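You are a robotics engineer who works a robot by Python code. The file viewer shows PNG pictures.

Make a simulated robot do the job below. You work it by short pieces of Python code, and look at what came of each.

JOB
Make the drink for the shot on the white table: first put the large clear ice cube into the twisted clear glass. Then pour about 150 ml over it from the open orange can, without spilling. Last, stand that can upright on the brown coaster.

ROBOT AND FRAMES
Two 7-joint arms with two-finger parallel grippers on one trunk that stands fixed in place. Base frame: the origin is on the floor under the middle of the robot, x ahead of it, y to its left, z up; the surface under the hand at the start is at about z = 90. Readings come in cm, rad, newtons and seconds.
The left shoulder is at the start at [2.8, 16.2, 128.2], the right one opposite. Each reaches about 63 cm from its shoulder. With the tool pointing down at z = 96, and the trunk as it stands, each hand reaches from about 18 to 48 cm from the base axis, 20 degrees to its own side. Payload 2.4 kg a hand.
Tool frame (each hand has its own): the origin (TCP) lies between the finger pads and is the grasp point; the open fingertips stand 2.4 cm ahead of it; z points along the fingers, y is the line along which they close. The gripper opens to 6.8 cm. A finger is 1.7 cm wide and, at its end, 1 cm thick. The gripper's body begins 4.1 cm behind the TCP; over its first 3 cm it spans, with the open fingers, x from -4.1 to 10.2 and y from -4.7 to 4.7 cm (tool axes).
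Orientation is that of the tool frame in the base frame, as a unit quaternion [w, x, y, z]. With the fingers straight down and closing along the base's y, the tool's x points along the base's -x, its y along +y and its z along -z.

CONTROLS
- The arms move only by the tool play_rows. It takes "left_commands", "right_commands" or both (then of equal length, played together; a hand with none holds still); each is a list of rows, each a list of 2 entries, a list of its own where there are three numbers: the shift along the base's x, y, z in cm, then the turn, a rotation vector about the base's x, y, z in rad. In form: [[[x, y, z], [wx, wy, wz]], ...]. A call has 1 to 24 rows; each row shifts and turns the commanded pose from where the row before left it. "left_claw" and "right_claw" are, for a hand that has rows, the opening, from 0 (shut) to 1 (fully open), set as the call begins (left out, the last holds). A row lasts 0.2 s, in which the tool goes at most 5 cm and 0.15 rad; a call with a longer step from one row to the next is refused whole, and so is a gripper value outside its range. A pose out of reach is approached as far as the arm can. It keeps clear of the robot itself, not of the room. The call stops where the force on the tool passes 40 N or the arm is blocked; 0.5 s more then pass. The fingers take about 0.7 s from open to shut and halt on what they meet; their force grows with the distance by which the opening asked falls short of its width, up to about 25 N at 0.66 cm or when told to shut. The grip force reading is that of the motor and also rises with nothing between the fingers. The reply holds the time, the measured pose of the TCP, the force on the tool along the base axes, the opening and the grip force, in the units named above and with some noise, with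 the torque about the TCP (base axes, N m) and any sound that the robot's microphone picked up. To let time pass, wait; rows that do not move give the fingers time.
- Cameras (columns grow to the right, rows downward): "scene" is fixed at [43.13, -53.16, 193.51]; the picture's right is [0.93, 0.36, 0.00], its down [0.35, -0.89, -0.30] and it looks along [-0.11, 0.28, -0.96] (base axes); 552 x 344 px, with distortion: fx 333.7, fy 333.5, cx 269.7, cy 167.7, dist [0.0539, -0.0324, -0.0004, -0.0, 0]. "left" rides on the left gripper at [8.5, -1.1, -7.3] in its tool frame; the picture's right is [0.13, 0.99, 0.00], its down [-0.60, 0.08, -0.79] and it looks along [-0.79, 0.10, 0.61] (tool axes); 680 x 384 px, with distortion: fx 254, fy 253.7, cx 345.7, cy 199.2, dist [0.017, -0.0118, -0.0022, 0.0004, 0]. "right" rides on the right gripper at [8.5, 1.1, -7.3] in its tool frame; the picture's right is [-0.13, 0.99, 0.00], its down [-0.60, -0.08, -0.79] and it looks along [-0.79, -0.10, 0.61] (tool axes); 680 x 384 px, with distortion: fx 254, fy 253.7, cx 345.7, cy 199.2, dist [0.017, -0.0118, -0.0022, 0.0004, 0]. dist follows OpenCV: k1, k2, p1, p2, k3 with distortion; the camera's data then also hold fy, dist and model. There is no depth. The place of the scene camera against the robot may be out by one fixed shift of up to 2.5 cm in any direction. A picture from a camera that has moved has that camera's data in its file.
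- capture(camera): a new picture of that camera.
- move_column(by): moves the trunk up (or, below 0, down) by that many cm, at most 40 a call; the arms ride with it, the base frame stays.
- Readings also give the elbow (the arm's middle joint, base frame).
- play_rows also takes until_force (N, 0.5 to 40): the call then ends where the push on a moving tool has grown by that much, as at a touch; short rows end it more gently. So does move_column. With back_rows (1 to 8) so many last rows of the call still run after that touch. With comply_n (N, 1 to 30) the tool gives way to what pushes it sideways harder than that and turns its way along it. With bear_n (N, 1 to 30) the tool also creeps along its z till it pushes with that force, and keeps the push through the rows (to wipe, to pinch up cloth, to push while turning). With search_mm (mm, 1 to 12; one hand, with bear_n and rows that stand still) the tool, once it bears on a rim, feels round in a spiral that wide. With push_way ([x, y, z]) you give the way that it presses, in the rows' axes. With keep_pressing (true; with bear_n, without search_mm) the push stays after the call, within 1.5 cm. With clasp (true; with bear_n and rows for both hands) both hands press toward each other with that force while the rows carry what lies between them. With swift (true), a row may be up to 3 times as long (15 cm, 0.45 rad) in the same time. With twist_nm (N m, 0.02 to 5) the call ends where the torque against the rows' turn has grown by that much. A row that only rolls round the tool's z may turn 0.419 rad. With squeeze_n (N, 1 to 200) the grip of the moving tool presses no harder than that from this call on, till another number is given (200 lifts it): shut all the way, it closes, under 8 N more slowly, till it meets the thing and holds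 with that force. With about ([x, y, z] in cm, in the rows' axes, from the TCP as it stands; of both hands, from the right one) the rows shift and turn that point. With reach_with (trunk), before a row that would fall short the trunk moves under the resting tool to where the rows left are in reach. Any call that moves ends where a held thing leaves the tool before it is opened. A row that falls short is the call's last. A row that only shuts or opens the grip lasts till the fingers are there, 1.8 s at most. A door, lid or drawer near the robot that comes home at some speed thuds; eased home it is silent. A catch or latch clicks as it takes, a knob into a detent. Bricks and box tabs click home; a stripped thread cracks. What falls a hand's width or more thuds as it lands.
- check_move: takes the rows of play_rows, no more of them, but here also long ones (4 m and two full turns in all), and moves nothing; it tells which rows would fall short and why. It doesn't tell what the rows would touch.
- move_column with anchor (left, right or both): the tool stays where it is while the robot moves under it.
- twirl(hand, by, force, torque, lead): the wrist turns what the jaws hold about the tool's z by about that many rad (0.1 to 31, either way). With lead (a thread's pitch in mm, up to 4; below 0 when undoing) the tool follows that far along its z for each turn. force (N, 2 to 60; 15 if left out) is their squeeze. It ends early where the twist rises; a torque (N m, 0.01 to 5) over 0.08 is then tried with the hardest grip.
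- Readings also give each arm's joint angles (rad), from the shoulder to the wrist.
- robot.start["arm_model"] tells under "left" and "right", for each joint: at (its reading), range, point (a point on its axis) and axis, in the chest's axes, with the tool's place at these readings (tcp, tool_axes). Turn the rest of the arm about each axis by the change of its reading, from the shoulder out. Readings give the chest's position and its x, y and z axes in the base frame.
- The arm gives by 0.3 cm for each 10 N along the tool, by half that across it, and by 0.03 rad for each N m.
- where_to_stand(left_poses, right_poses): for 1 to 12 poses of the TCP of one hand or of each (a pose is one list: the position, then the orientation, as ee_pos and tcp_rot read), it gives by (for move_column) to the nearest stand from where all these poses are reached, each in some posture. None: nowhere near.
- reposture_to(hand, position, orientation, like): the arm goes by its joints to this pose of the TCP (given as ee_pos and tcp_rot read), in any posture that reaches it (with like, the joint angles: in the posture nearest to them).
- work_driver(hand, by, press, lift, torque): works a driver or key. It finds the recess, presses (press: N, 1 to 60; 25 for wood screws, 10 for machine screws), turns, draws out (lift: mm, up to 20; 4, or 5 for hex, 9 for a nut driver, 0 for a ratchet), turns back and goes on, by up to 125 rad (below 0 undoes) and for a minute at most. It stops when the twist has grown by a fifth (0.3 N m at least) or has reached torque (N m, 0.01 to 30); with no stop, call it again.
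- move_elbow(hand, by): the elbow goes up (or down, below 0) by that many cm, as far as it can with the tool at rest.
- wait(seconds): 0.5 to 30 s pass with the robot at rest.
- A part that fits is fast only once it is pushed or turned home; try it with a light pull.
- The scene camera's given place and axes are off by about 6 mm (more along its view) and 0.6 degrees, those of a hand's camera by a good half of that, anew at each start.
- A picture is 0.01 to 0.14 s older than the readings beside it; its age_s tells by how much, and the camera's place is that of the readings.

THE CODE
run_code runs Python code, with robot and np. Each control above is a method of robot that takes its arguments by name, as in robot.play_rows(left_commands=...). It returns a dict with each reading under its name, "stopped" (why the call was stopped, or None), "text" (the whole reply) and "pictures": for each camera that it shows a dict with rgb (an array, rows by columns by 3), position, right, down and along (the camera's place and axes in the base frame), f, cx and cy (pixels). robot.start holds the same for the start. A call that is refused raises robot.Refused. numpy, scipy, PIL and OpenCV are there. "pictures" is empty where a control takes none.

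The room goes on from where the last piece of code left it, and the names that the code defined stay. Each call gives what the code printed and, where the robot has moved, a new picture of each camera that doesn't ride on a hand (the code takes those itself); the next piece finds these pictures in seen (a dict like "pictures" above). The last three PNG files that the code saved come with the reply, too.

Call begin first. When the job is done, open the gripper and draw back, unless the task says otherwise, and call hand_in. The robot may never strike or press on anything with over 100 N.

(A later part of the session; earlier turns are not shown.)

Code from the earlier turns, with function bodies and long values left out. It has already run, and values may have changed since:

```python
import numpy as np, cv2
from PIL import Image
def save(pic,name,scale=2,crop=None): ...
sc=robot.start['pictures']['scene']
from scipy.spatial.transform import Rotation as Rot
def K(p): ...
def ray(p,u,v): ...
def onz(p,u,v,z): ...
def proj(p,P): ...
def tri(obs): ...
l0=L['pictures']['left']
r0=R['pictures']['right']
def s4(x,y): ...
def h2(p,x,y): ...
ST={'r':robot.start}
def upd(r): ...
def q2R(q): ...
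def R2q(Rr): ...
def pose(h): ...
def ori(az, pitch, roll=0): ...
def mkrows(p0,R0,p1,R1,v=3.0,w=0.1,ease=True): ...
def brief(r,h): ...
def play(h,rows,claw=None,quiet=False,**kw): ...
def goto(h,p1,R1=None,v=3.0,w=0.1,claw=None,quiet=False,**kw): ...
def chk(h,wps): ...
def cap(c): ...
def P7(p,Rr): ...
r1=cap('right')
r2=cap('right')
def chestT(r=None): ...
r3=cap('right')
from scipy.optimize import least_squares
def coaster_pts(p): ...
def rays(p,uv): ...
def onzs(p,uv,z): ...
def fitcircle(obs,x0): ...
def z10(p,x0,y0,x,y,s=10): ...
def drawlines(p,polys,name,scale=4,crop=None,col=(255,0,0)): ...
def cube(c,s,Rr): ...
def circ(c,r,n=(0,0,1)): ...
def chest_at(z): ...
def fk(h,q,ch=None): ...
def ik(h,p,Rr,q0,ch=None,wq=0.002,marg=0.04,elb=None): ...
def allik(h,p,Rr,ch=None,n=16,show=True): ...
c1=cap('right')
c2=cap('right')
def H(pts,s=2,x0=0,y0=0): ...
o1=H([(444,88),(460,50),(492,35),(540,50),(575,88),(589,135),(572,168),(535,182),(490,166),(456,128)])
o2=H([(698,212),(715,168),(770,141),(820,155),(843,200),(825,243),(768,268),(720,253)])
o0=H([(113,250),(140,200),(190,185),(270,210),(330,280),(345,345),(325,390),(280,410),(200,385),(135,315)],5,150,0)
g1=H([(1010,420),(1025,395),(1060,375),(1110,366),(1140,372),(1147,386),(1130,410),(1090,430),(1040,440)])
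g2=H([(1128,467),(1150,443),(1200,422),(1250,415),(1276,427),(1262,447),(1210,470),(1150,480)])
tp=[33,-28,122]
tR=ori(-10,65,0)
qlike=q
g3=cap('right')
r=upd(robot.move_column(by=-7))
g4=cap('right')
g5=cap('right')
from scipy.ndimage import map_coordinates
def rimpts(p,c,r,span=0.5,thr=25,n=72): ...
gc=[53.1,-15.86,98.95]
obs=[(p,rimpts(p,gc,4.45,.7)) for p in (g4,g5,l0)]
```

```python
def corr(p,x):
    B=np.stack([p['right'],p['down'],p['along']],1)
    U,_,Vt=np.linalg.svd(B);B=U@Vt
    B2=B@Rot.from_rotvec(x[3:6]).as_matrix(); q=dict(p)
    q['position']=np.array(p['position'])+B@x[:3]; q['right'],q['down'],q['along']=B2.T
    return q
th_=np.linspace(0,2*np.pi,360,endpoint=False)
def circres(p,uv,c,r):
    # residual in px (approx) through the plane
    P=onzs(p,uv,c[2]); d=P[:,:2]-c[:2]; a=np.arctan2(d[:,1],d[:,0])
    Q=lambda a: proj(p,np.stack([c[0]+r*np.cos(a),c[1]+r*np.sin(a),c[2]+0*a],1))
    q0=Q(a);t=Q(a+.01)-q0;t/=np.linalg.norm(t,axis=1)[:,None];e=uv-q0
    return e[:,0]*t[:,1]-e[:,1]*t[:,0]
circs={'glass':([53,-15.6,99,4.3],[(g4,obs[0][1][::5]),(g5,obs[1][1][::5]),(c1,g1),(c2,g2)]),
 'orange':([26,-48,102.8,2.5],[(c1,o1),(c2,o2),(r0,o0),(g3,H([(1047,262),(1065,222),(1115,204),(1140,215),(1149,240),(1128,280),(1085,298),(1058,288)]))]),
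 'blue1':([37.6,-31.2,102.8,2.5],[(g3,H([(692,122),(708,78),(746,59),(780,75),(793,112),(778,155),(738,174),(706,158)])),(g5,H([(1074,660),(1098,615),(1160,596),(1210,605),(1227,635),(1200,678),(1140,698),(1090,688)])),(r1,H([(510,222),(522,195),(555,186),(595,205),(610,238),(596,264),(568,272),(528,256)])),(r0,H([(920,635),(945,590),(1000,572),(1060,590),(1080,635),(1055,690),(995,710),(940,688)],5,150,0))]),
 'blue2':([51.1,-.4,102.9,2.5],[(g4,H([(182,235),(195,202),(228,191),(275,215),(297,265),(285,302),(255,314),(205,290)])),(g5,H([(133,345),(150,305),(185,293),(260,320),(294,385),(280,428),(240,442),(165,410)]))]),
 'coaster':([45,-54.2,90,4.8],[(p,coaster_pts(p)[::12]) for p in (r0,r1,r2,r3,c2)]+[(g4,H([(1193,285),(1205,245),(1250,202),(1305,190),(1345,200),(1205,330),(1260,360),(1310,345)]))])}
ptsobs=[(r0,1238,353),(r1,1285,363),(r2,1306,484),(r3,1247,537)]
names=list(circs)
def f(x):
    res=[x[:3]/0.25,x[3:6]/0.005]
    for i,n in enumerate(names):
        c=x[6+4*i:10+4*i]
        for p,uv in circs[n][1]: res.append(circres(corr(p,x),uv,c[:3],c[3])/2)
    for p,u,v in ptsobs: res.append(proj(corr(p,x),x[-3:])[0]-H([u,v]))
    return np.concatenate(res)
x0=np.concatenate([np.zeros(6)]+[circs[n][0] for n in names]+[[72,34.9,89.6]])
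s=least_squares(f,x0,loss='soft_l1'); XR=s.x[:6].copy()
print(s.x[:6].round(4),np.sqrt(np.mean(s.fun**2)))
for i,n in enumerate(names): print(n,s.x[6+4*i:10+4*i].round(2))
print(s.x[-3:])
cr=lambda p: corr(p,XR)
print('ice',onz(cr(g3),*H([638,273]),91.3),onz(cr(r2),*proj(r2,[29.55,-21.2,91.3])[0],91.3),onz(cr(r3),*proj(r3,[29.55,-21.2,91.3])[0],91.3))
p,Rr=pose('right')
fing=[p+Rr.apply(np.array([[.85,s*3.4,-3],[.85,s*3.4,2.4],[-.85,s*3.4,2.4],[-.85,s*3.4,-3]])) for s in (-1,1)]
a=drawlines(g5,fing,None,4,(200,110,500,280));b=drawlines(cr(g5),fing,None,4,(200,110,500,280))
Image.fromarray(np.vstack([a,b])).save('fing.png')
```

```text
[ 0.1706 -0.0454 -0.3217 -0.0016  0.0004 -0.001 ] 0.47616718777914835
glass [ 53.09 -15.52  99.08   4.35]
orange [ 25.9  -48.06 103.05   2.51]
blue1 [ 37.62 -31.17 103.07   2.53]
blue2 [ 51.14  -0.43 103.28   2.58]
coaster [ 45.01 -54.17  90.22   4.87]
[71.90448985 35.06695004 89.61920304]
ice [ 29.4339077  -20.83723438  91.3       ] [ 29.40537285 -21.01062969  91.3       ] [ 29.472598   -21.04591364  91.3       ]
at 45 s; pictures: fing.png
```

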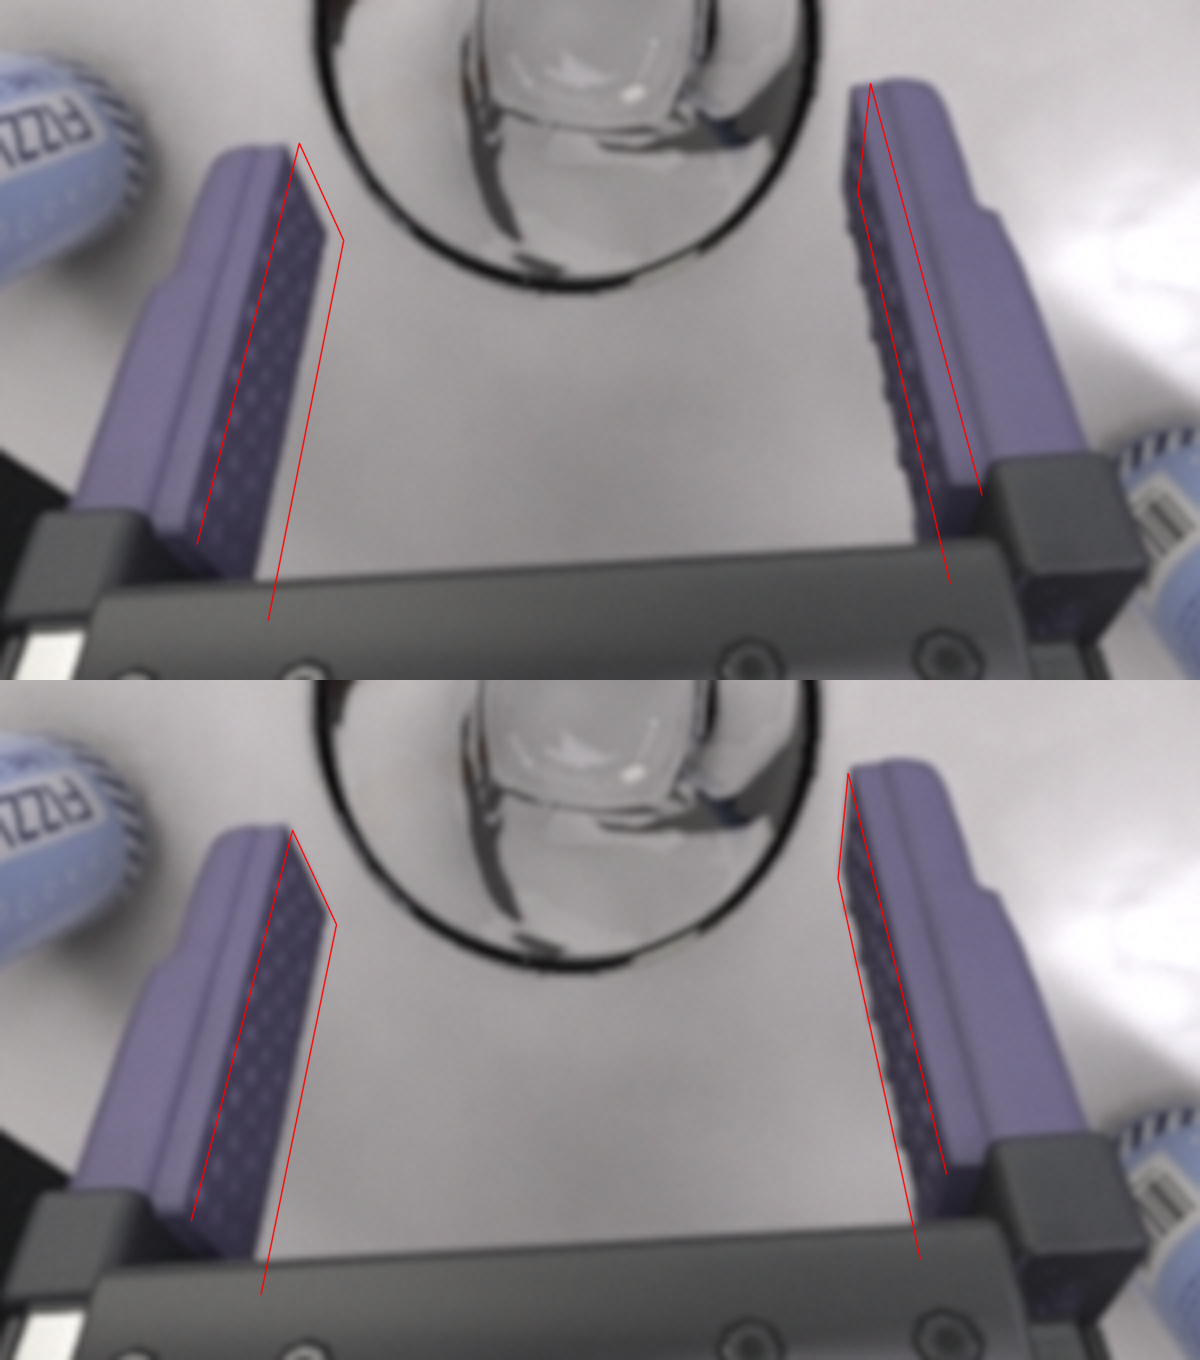

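```python
G=np.array([53.09,-15.52,99.1]); ICE=np.array([29.45,-20.95,91.35]); CAN=np.array([25.9,-48.06,103.05]); CO=np.array([45.0,-54.17,90.2])
goto('right',[42,-19,111],ori(-10,65))
goto('right',[27,-20,108],ori(-22,70))
LO=ori(-40,38,180)
chk('left',[([38,-1,112],ori(-20,65,180)),([39,-3,104],LO),([41,-5,101.5],LO)])
ql=ST['r']['left_joint angles']
print(ik('left',[39,-3,103],LO,ql))
allik('left',[39,-3,103],LO);
```

```text
right t 47.1 pos [41.95, -19.05, 110.98] q [0.021, 0.971, -0.088, 0.22] F [-0.3, -0.3, 0.8] T [0.01, 0.04, -0.03] gap 6.8 grip 0.1 
   J [1.854, 0.836, -1.192, 1.754, 1.377, -1.843, -2.122] elbow [21.84, -32.25, 115.46] chest [3.0, -0.23, 111.4] stopped None
right t 49.3 pos [27.14, -19.95, 107.97] q [0.032, 0.967, -0.185, 0.17] F [0.0, 0.2, -0.2] T [-0.03, 0.03, 0.02] gap 6.8 grip 0.0 
   J [2.051, 1.176, -1.251, 2.416, 1.819, -1.915, -1.52] elbow [14.94, -37.5, 115.76] chest [3.08, -0.23, 110.75] stopped None
every row is in reach
(array([ 1.63507436,  0.57949469, -1.41379365,  2.13473985, -2.246172  ,
        1.12653281, -2.16219913]), 0.0, 0.0, array([[  4.591336  ,  10.180304  , 110.606706  ],
       [  4.59490513,  16.30033925, 110.59326148],
       [ 10.59324691,  20.22527254, 110.36098628],
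       [ 26.02875193,  27.23171355, 110.16855795],
       [ 28.74905059,  20.28677629, 111.22437437],
       [ 28.97542819,   5.41102932, 113.21696984],
       [ 32.29891524,   2.62148204, 109.83067464]]))
    [1.11, 0.35, -0.84, 2.13, 0.72, -1.53, 0.59] [25.0, 23.0, 100.0]
    [1.34, 0.49, -1.09, 2.13, 0.82, -1.35, 0.78] [26.0, 26.0, 104.0]
    [1.36, 0.5, -1.11, 2.13, 0.83, -1.33, 0.79] [26.0, 26.0, 105.0]
    [1.37, 0.51, -1.13, 2.13, -2.31, 1.32, -2.34] [26.0, 26.0, 105.0]
    [1.57, 0.57, -1.35, 2.13, 0.89, -1.17, 0.94] [26.0, 27.0, 109.0]
    [2.18, 0.51, -2.01, 2.13, -2.24, 0.73, -1.77] [24.0, 26.0, 120.0]
    [2.54, 0.27, -2.41, 2.13, 0.6, -0.42, 1.97] [21.0, 21.0, 127.0]
at 49 s; pictures: scene
```

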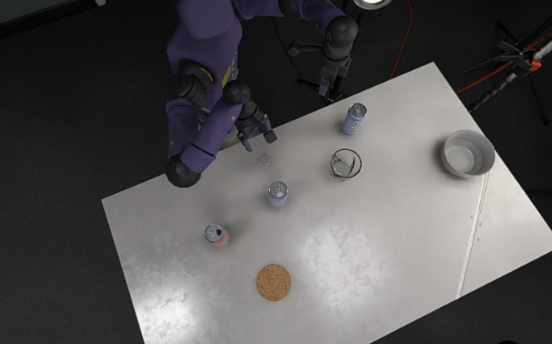

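```python
goto('left',[37,-1,112],ori(-20,65,180))
goto('left',[39,-3,103],LO)
l1=cap('left'); save(l1,'l1.png')
goto('left',[43,-8,100],ori(-37,38,180),v=1.5)
l2=cap('left'); save(l2,'l2.png')
i1=cr(cap('right'))
drawlines(i1,cube(ICE,3.25,Rot.from_euler('z',-22,degrees=True)),'i1.png',4,(220,30,470,220));
```

```text
left t 52.0 pos [36.62, -0.82, 112.06] q [0.213, 0.168, 0.962, -0.037] F [-0.6, 0.9, 0.2] T [-0.03, 0.01, -0.02] gap 6.8 grip 0.1 
   J [2.201, 0.391, -1.52, 1.773, -1.422, 1.496, -2.07] elbow [24.48, 22.89, 122.83] chest [2.79, -0.17, 111.26] stopped None
left t 54.0 pos [39.17, -2.96, 103.11] q [0.412, 0.308, 0.844, -0.15] F [0.7, -0.8, 0.4] T [0.0, -0.02, 0.0] gap 6.8 grip 0.1 
   J [1.854, 0.597, -1.663, 2.149, -2.239, 0.963, -2.012] elbow [25.38, 27.41, 114.57] chest [2.81, -0.14, 111.26] stopped None
left t 56.0 pos [42.89, -8.09, 99.78] q [0.416, 0.288, 0.852, -0.139] F [0.1, 0.3, -0.1] T [0.02, -0.03, 0.0] gap 6.8 grip 0.1 
   J [1.747, 0.34, -1.693, 1.847, -2.353, 0.946, -1.97] elbow [27.69, 21.72, 112.57] chest [2.83, -0.19, 111.26] stopped None
at 56 s; pictures: scene, l1.png, l2.png, i1.png
```

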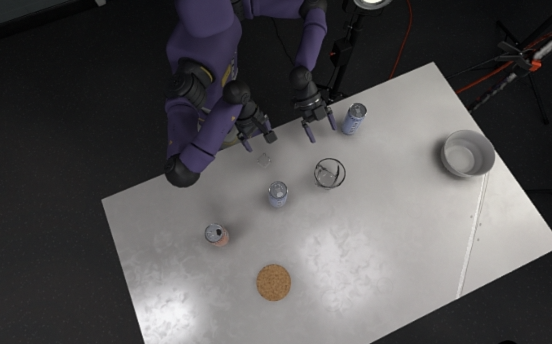

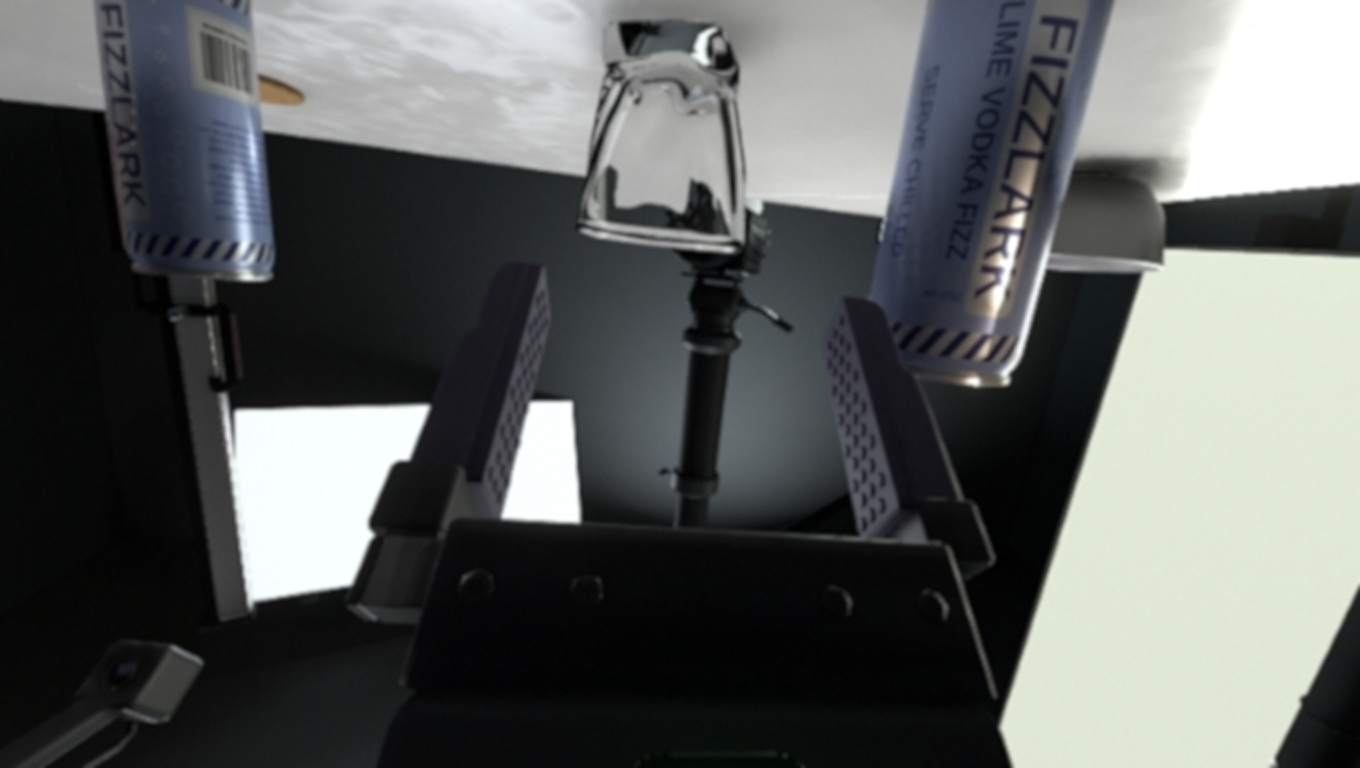

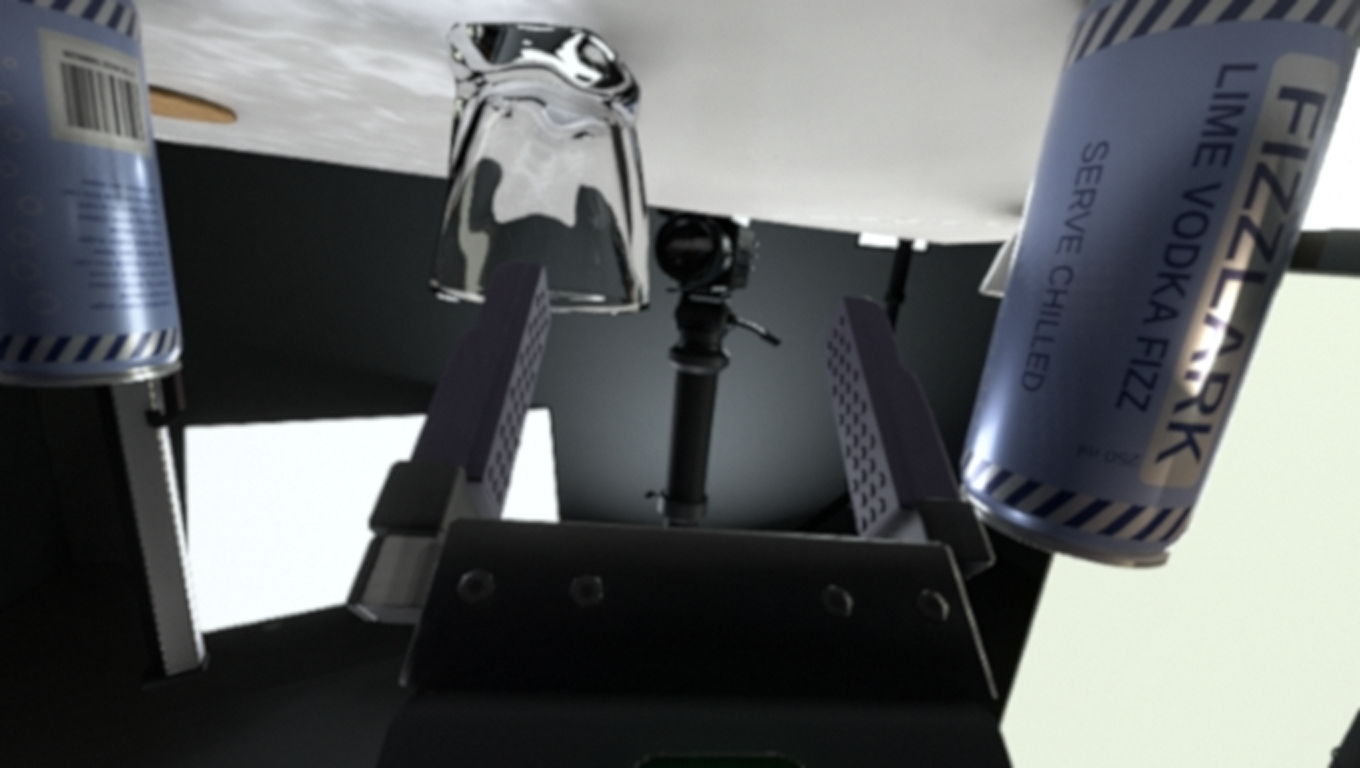

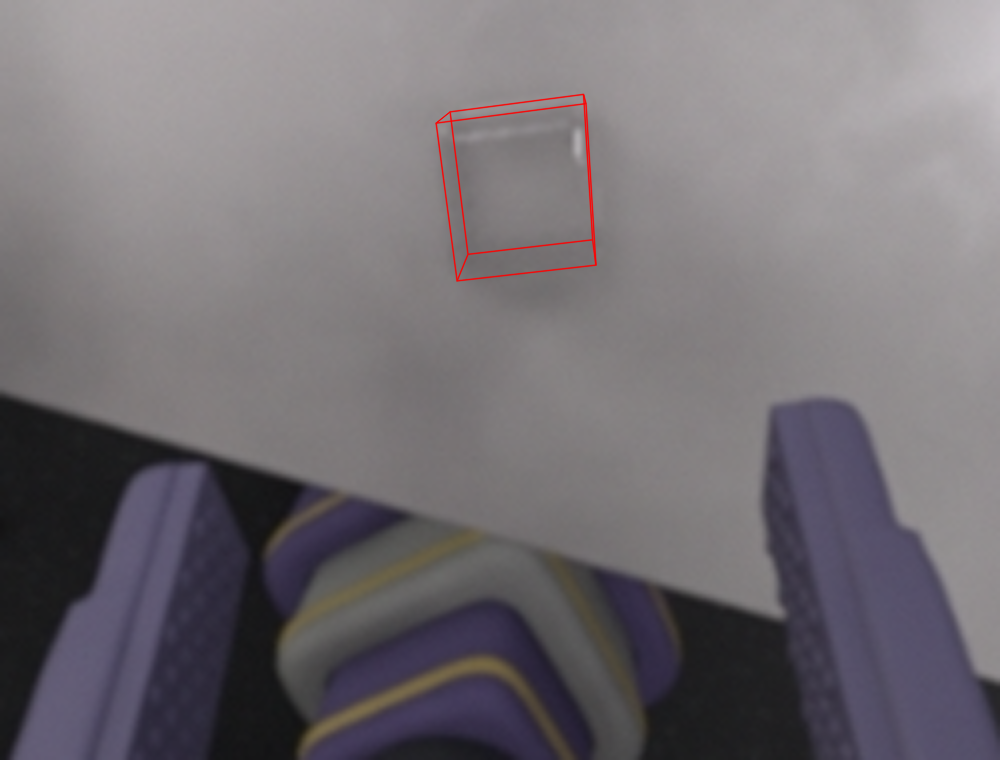

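```python
s_now=seen['scene']
gl=[circ(G,4.4),circ([G[0],G[1],89.7],3.0)]
a=drawlines(l1,gl,None,3,(200,0,420,170));b=drawlines(l2,gl,None,3,(200,0,420,170))
Image.fromarray(np.hstack([a,b])).save('gl.png')
a=drawlines(sc,gl,None,6,(280,90,390,210));b=drawlines(s_now,gl,None,6,(280,90,390,210))
Image.fromarray(np.hstack([a,b])).save('gs.png')
print(onz(sc,345.7,163,99.1),onz(s_now,330,172.5,99.1))
print(tri([h2(l1,660,238),h2(l2,540,298),(s_now,330,172.5)]))
print(ST['r']['text'])
```

```text
[ 52.96745768 -16.36127173  99.1       ] [ 49.56833212 -20.84436226  99.1       ]
(array([ 50.64, -18.77,  98.98]), [np.float64(4.0), np.float64(2.04), np.float64(2.18)])
time: 56.0
left_ee_pos: [42.89, -8.09, 99.78]
left_tcp_rot: [0.416, 0.288, 0.852, -0.139]
left_force: [0.1, 0.3, -0.1]
left_torque: [0.02, -0.03, 0.0]
left_finger_gap: 6.8
left_grip_force: 0.1
left_joint angles: [1.747, 0.34, -1.693, 1.847, -2.353, 0.946, -1.97]
left_elbow: [27.69, 21.72, 112.57]
right_ee_pos: [27.15, -19.99, 107.97]
right_tcp_rot: [0.031, 0.967, -0.185, 0.17]
right_force: [-0.1, 0.3, -0.3]
right_torque: [-0.02, 0.0, 0.01]
right_finger_gap: 6.8
right_grip_force: 0.1
right_joint angles: [2.037, 1.185, -1.26, 2.424, 1.805, -1.904, -1.524]
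right_elbow: [14.78, -37.59, 115.87]
left joints allow a turn about the tool's z of: [2.269, -5.934]
trunk travel left (down, up): [-32.5, 52.5]
chest position: [2.83, -0.19, 111.26]
chest axes: [[0.9945, 0.0001, -0.1043], [0.0, 1.0, 0.0015], [0.1043, -0.0015, 0.9945]]
at 56 s; pictures: gl.png, gs.png
```

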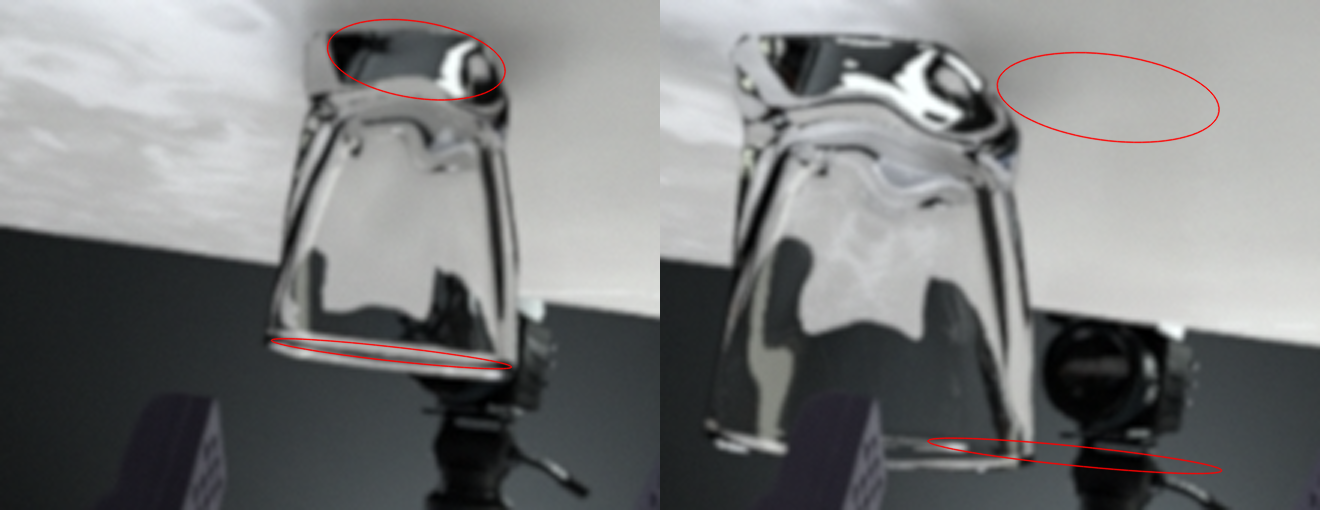

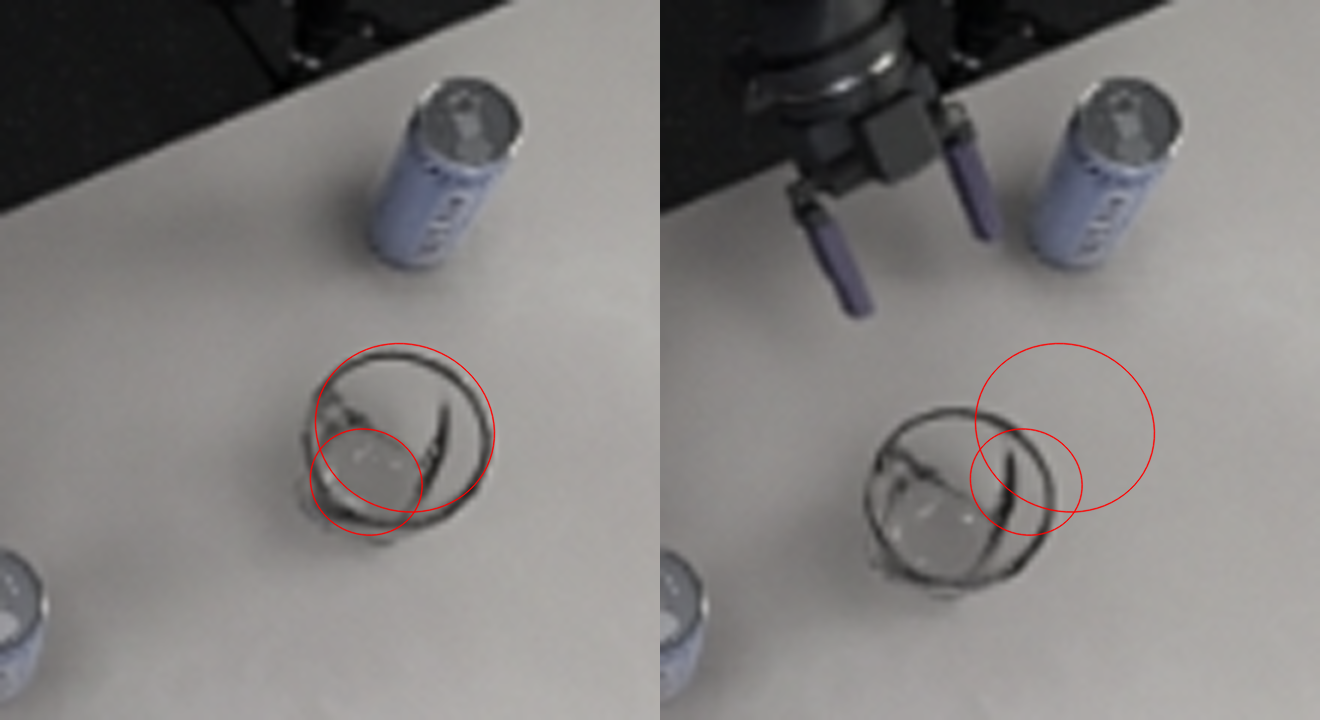

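```python
def rect(p,c,half=8,z0=88,z1=106,s=50,name=None,grid=True,u=None):
    c=np.array(c,float); d=c-p['position']; d[2]=0; d/=np.linalg.norm(d)
    if u is None: u=np.array([d[1],-d[0],0])
    xs=np.arange(-half,half,1/s); zs=np.arange(z1,z0,-1/s); X,Z=np.meshgrid(xs,zs)
    P=np.stack([c[0]+X*u[0],c[1]+X*u[1],Z],-1).reshape(-1,3)-p['position']
    x=P@p['right']/(P@p['along']);y=P@p['down']/(P@p['along']);k1,k2,p1,p2,k3=p['dist'];r2_=x*x+y*y;g=1+k1*r2_+k2*r2_**2
    U=(x*g+2*p1*x*y+p2*(r2_+2*x*x))*p['f']+p['cx'];V=(y*g+p1*(r2_+2*y*y)+2*p2*x*y)*p['fy']+p['cy']
    im=cv2.remap(p['rgb'],U.reshape(X.shape).astype(np.float32),V.reshape(X.shape).astype(np.float32),cv2.INTER_CUBIC)
    if grid:
        for z in range(int(np.ceil(z0)),int(z1)):
            yy=int((z1-z)*s); cv2.line(im,(0,yy),(14,yy),(255,0,0),1); cv2.putText(im,str(z),(16,yy+4),0,.4,(255,0,0))
            for x_ in range(-int(half)+2,int(half)): cv2.circle(im,(int((x_+half)*s),yy),1 if x_ else 2,(0,255,0),-1)
    if name: Image.fromarray(im).save(name)
    return im
SOFF=G-onz(sc,345.7,163,99.1)
def glass_scene(p,guess):
    c=np.array(guess,float)-SOFF
    for sp in (1.2,.7):
        pts=rimpts(p,c,4.35,sp,thr=12); P=onzs(p,pts,99.1)[:,:2]
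        s=least_squares(lambda x:np.linalg.norm(P-x,axis=1)-4.35,c[:2],loss='cauchy',f_scale=.15); c[:2]=s.x
    return c,len(pts)
a,_=glass_scene(sc,G); SOFF=G-a; print(SOFF)
G0=G.copy(); G=glass_scene(s_now,[49.7,-20,99.1])[0]+SOFF; print(G)
goto('left',[38,-2,103],ori(-48,38,180),v=2)
l3=cap('left')
upd(robot.wait(seconds=2))
print(glass_scene(cap('scene'),G)[0]+SOFF)
Image.fromarray(np.hstack([rect(l1,G0,7,z1=102),rect(l2,G,7,z1=102)])).save('prof.png')
save(l3,'l3.png')
```

```text
[0.18938452 0.74976334 0.        ]
[ 49.57982418 -20.11733392  99.1       ]
left t 58.2 pos [38.03, -1.78, 102.85] q [0.402, 0.362, 0.822, -0.18] F [-0.6, -0.4, -0.3] T [0.02, 0.0, 0.03] gap 6.8 grip 0.1 
   J [1.861, 0.7, -1.677, 2.185, -2.14, 0.827, -2.197] elbow [24.02, 29.57, 114.44] chest [2.79, -0.13, 111.26] stopped None
[ 49.57375568 -20.11314612  99.1       ]
at 60 s; pictures: scene, prof.png, l3.png
```

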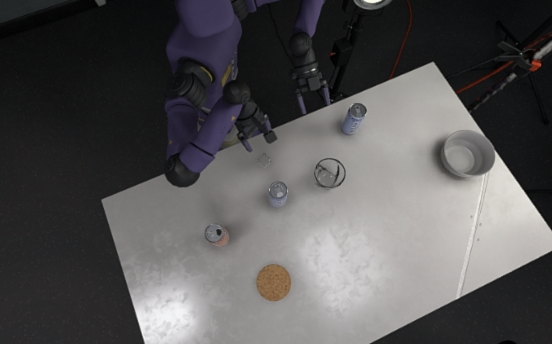

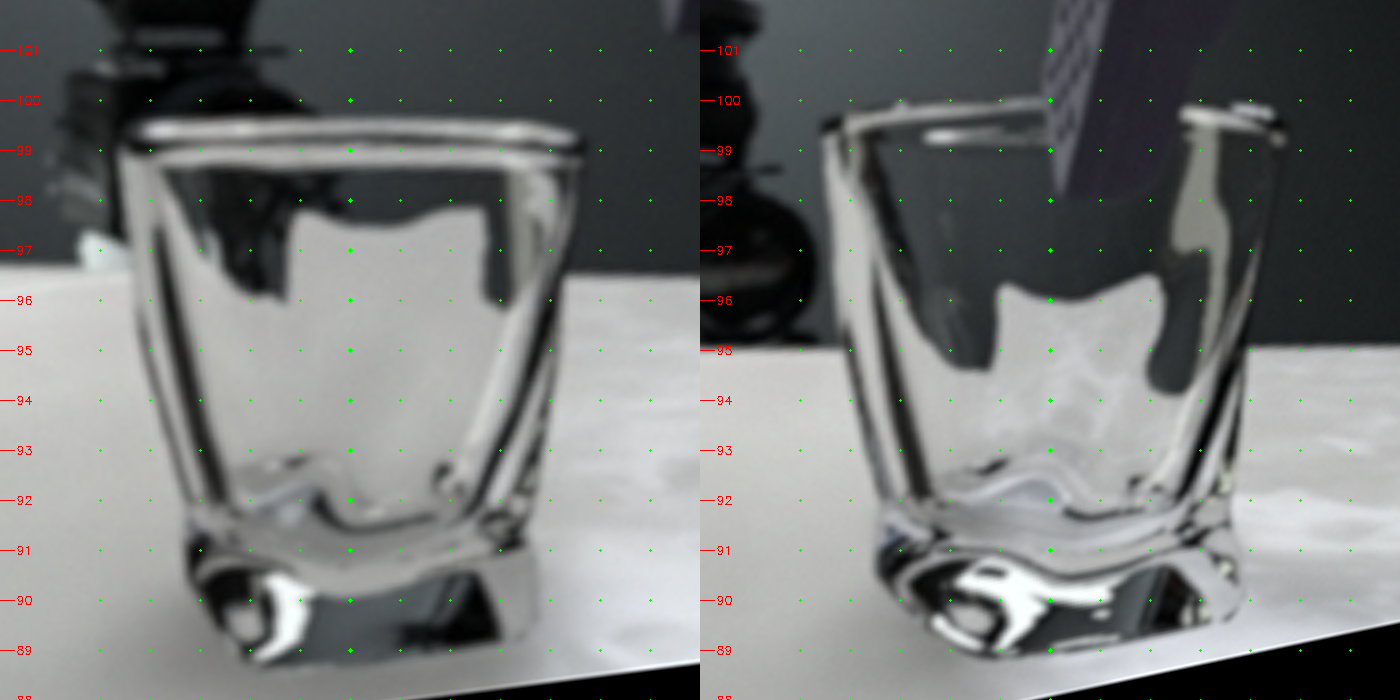

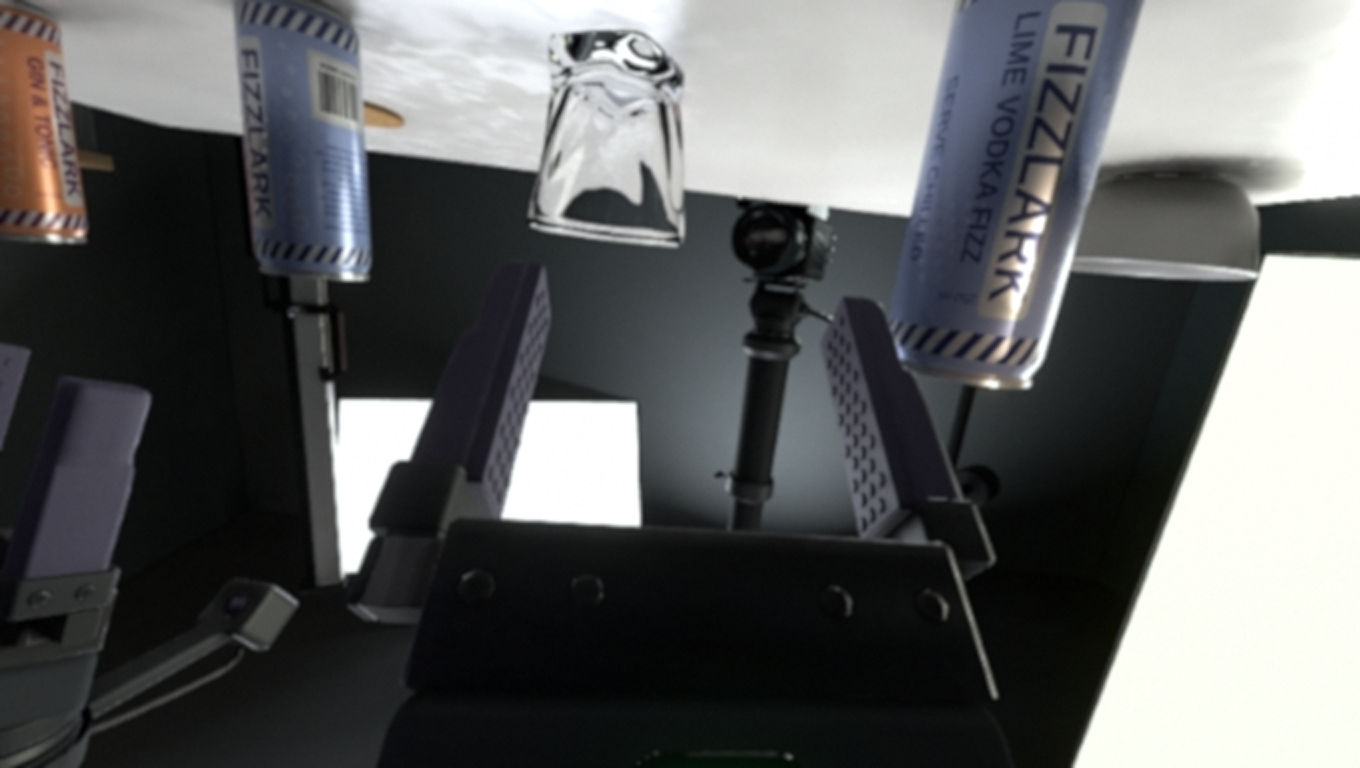

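```python
RI=ori(-22,77); zi=RI.apply([0,0,1])
pg=ICE-1.6*zi; print(pg)
chk('right',[(pg+[0,0,6],RI),(pg,RI),(pg+[0,0,15],RI),([49.2,-20.1,107],ori(-5,77)),([49.2,-20.1,96.3],ori(-5,77))])
goto('right',pg+[0,0,5.5],RI,v=2)
i2=cr(cap('right'))
cb=cube(ICE,3.25,Rot.from_euler('z',-22,degrees=True))
a=drawlines(i2,cb,None,4,(220,40,470,230));b=drawlines(i2,[],None,4,(220,40,470,230))
Image.fromarray(np.hstack([a,b])).save('i2.png'); save(i2,'i2f.png')
```

```text
[ 29.11628642 -20.81517096  92.9089921 ]
every row is in reach
right t 62.8 pos [29.14, -20.9, 98.41] q [0.022, 0.975, -0.191, 0.11] F [1.1, 0.7, -0.2] T [0.03, -0.01, -0.01] gap 6.8 grip 0.1 
   J [1.721, 1.271, -1.431, 2.416, 1.491, -1.676, -1.627] elbow [14.23, -38.46, 111.95] chest [2.81, -0.14, 111.26] stopped None
at 63 s; pictures: scene, i2.png, i2f.png
```

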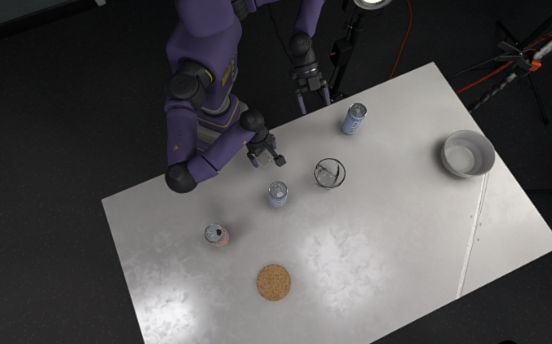

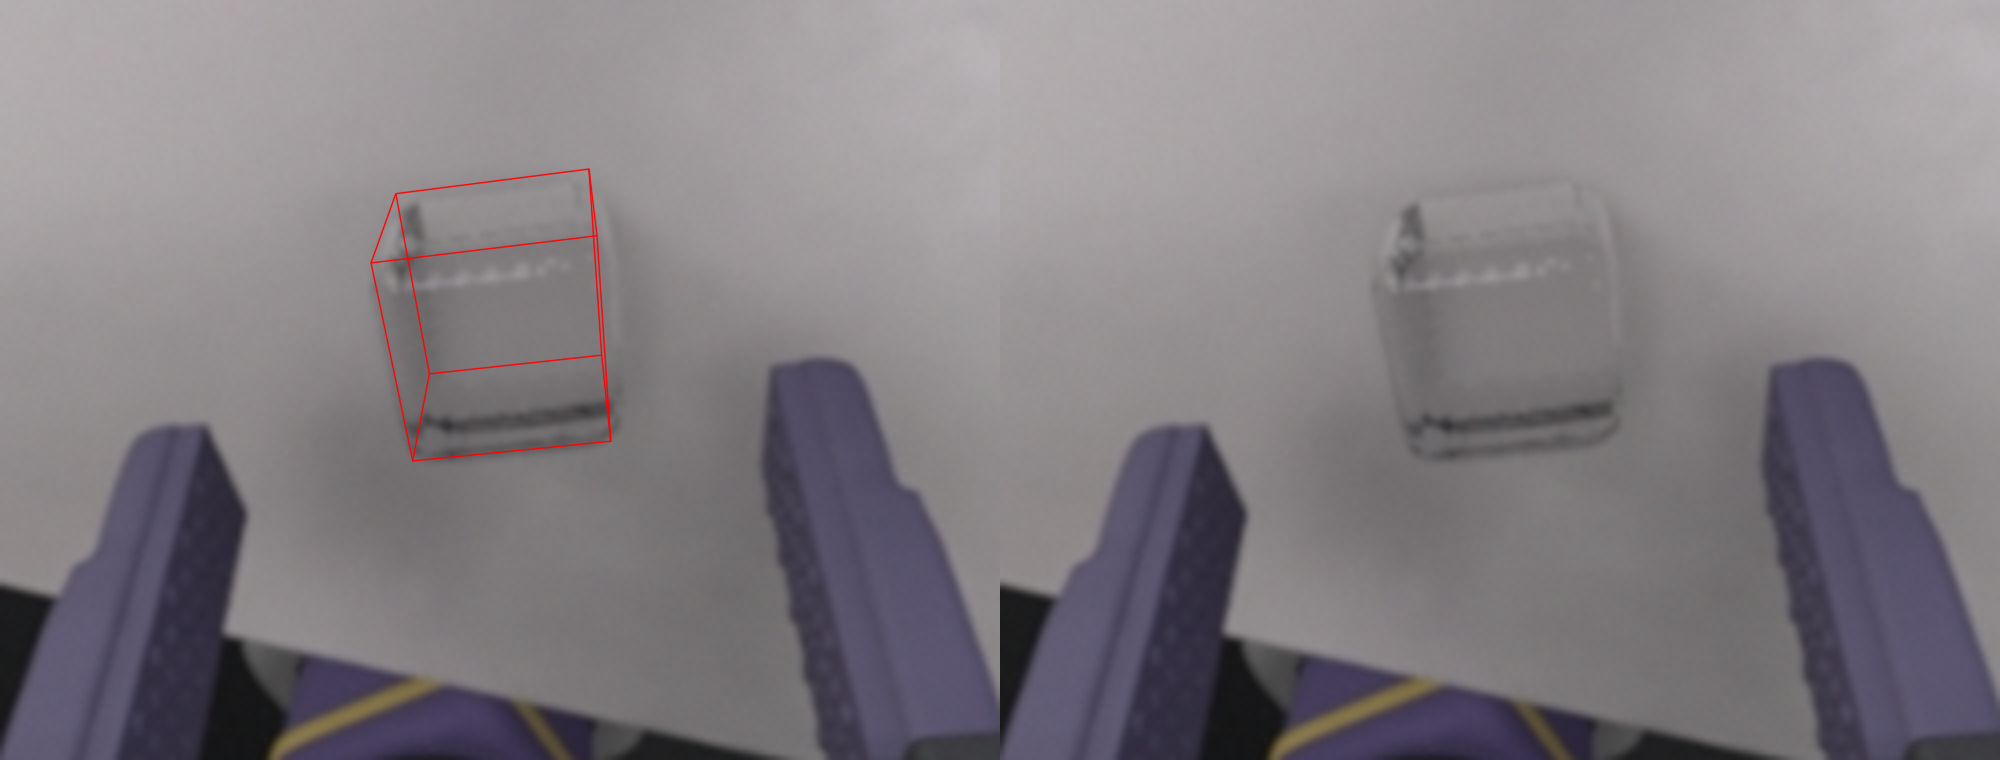

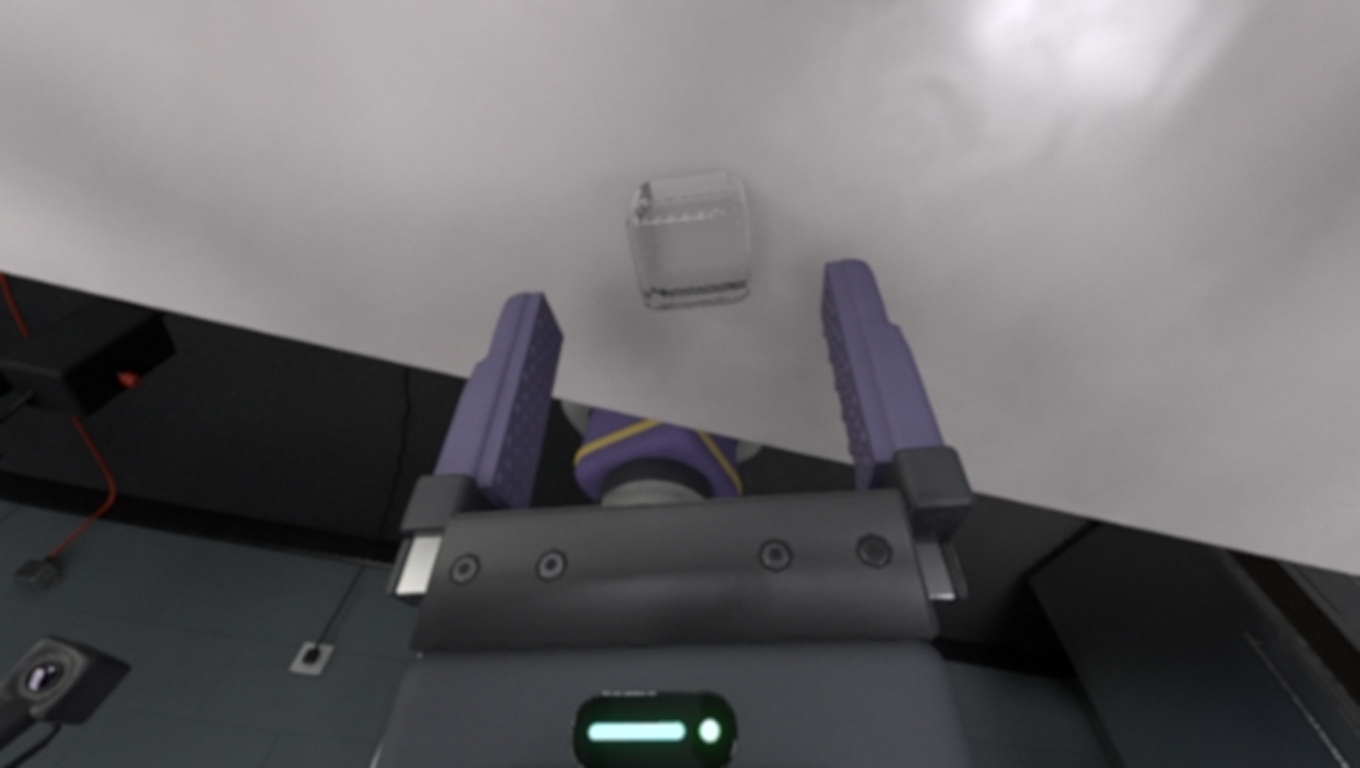

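```python
Z=[[0,0,0],[0,0,0]]
ICE=ICE+0.12*RI.apply([0,1,0]); pg=ICE-1.55*zi
r=goto('right',pg,RI,v=1,until_force=4)
if not r['stopped']:
    r=play('right',[Z]*6,claw=0,squeeze_n=12)
    i3=cr(cap('right'))
    r=goto('right',pg+[0,0,4],RI,v=1)
    i4=cr(cap('right'))
    Image.fromarray(np.hstack([drawlines(i,[],None,3,(190,60,490,280)) for i in (i3,i4)])).save('i3.png')
```

```text
right t 65.8 pos [28.98, -20.74, 92.88] q [0.023, 0.975, -0.191, 0.11] F [-0.9, -0.4, 0.3] T [-0.04, 0.01, 0.04] gap 6.8 grip 0.0 
   J [1.552, 1.281, -1.536, 2.433, 1.258, -1.541, -1.597] elbow [13.62, -38.48, 110.09] chest [2.81, -0.14, 111.26] stopped None
right t 68.9 pos [28.97, -20.78, 92.91] q [0.021, 0.975, -0.19, 0.11] F [0.0, 1.3, 3.5] T [0.01, -0.03, 0.0] gap 3.56 grip 12.2 
   J [1.55, 1.288, -1.532, 2.433, 1.258, -1.536, -1.602] elbow [13.73, -38.71, 109.91] chest [3.0, -0.1, 111.12] stopped None
right t 70.6 pos [29.04, -21.02, 96.8] q [0.021, 0.975, -0.19, 0.109] F [0.5, -0.4, -0.2] T [0.01, 0.0, 0.01] gap 3.56 grip 12.7 
   J [1.649, 1.288, -1.436, 2.424, 1.422, -1.635, -1.632] elbow [13.77, -38.39, 111.36] chest [3.01, -0.13, 111.12] stopped None
at 71 s; pictures: scene, i3.png
```

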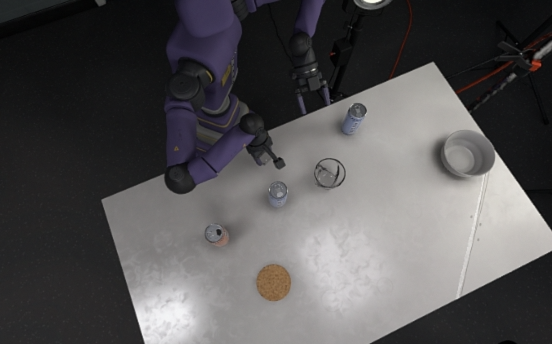

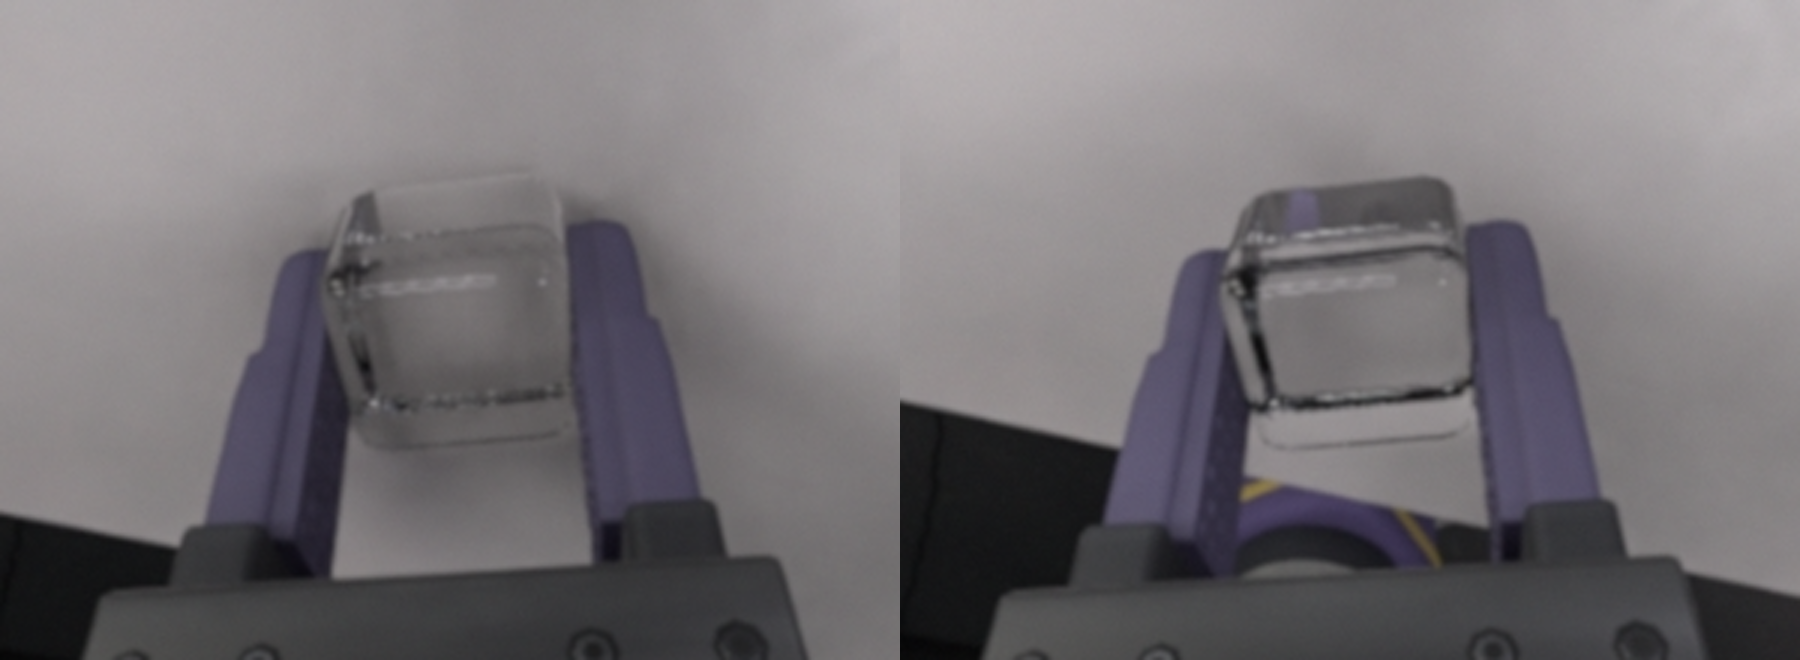

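```python
goto('right',[31,-20.5,108],RI,v=2)
goto('right',[44,-19,107],ori(-22,70),v=2)
g6=cr(cap('right')); 
pts=rimpts(g6,G,4.35,.6); P=onzs(g6,pts,99.1)[:,:2]
s=least_squares(lambda x:np.linalg.norm(P-x[:2],axis=1)-x[2],[*G[:2],4.35],loss='cauchy',f_scale=.1); print(len(pts),s.x)
print(glass_scene(cap('scene'),G)[0]+SOFF)
drawlines(g6,[circ(G,4.35)],'g6.png',2);
```

```text
right t 72.7 pos [31.12, -20.51, 107.98] q [0.023, 0.975, -0.19, 0.111] F [0.3, 0.4, -0.9] T [-0.01, 0.0, -0.03] gap 3.56 grip 11.8 
   J [1.911, 1.107, -1.25, 2.169, 1.737, -1.927, -1.688] elbow [16.68, -36.55, 115.45] chest [3.01, -0.15, 111.59] stopped None
right t 75.2 pos [44.0, -19.0, 107.01] q [0.032, 0.967, -0.185, 0.173] F [-1.3, 0.5, -0.5] T [0.02, 0.0, 0.01] gap 3.56 grip 11.7 
   J [1.873, 0.785, -1.412, 1.628, 1.396, -1.738, -1.96] elbow [22.78, -31.39, 116.0] chest [2.93, -0.09, 111.95] stopped None
45 [ 49.63207433 -19.98958608   4.36420706]
[ 49.54041089 -20.14316818  99.1       ]
at 75 s; pictures: scene, g6.png
```

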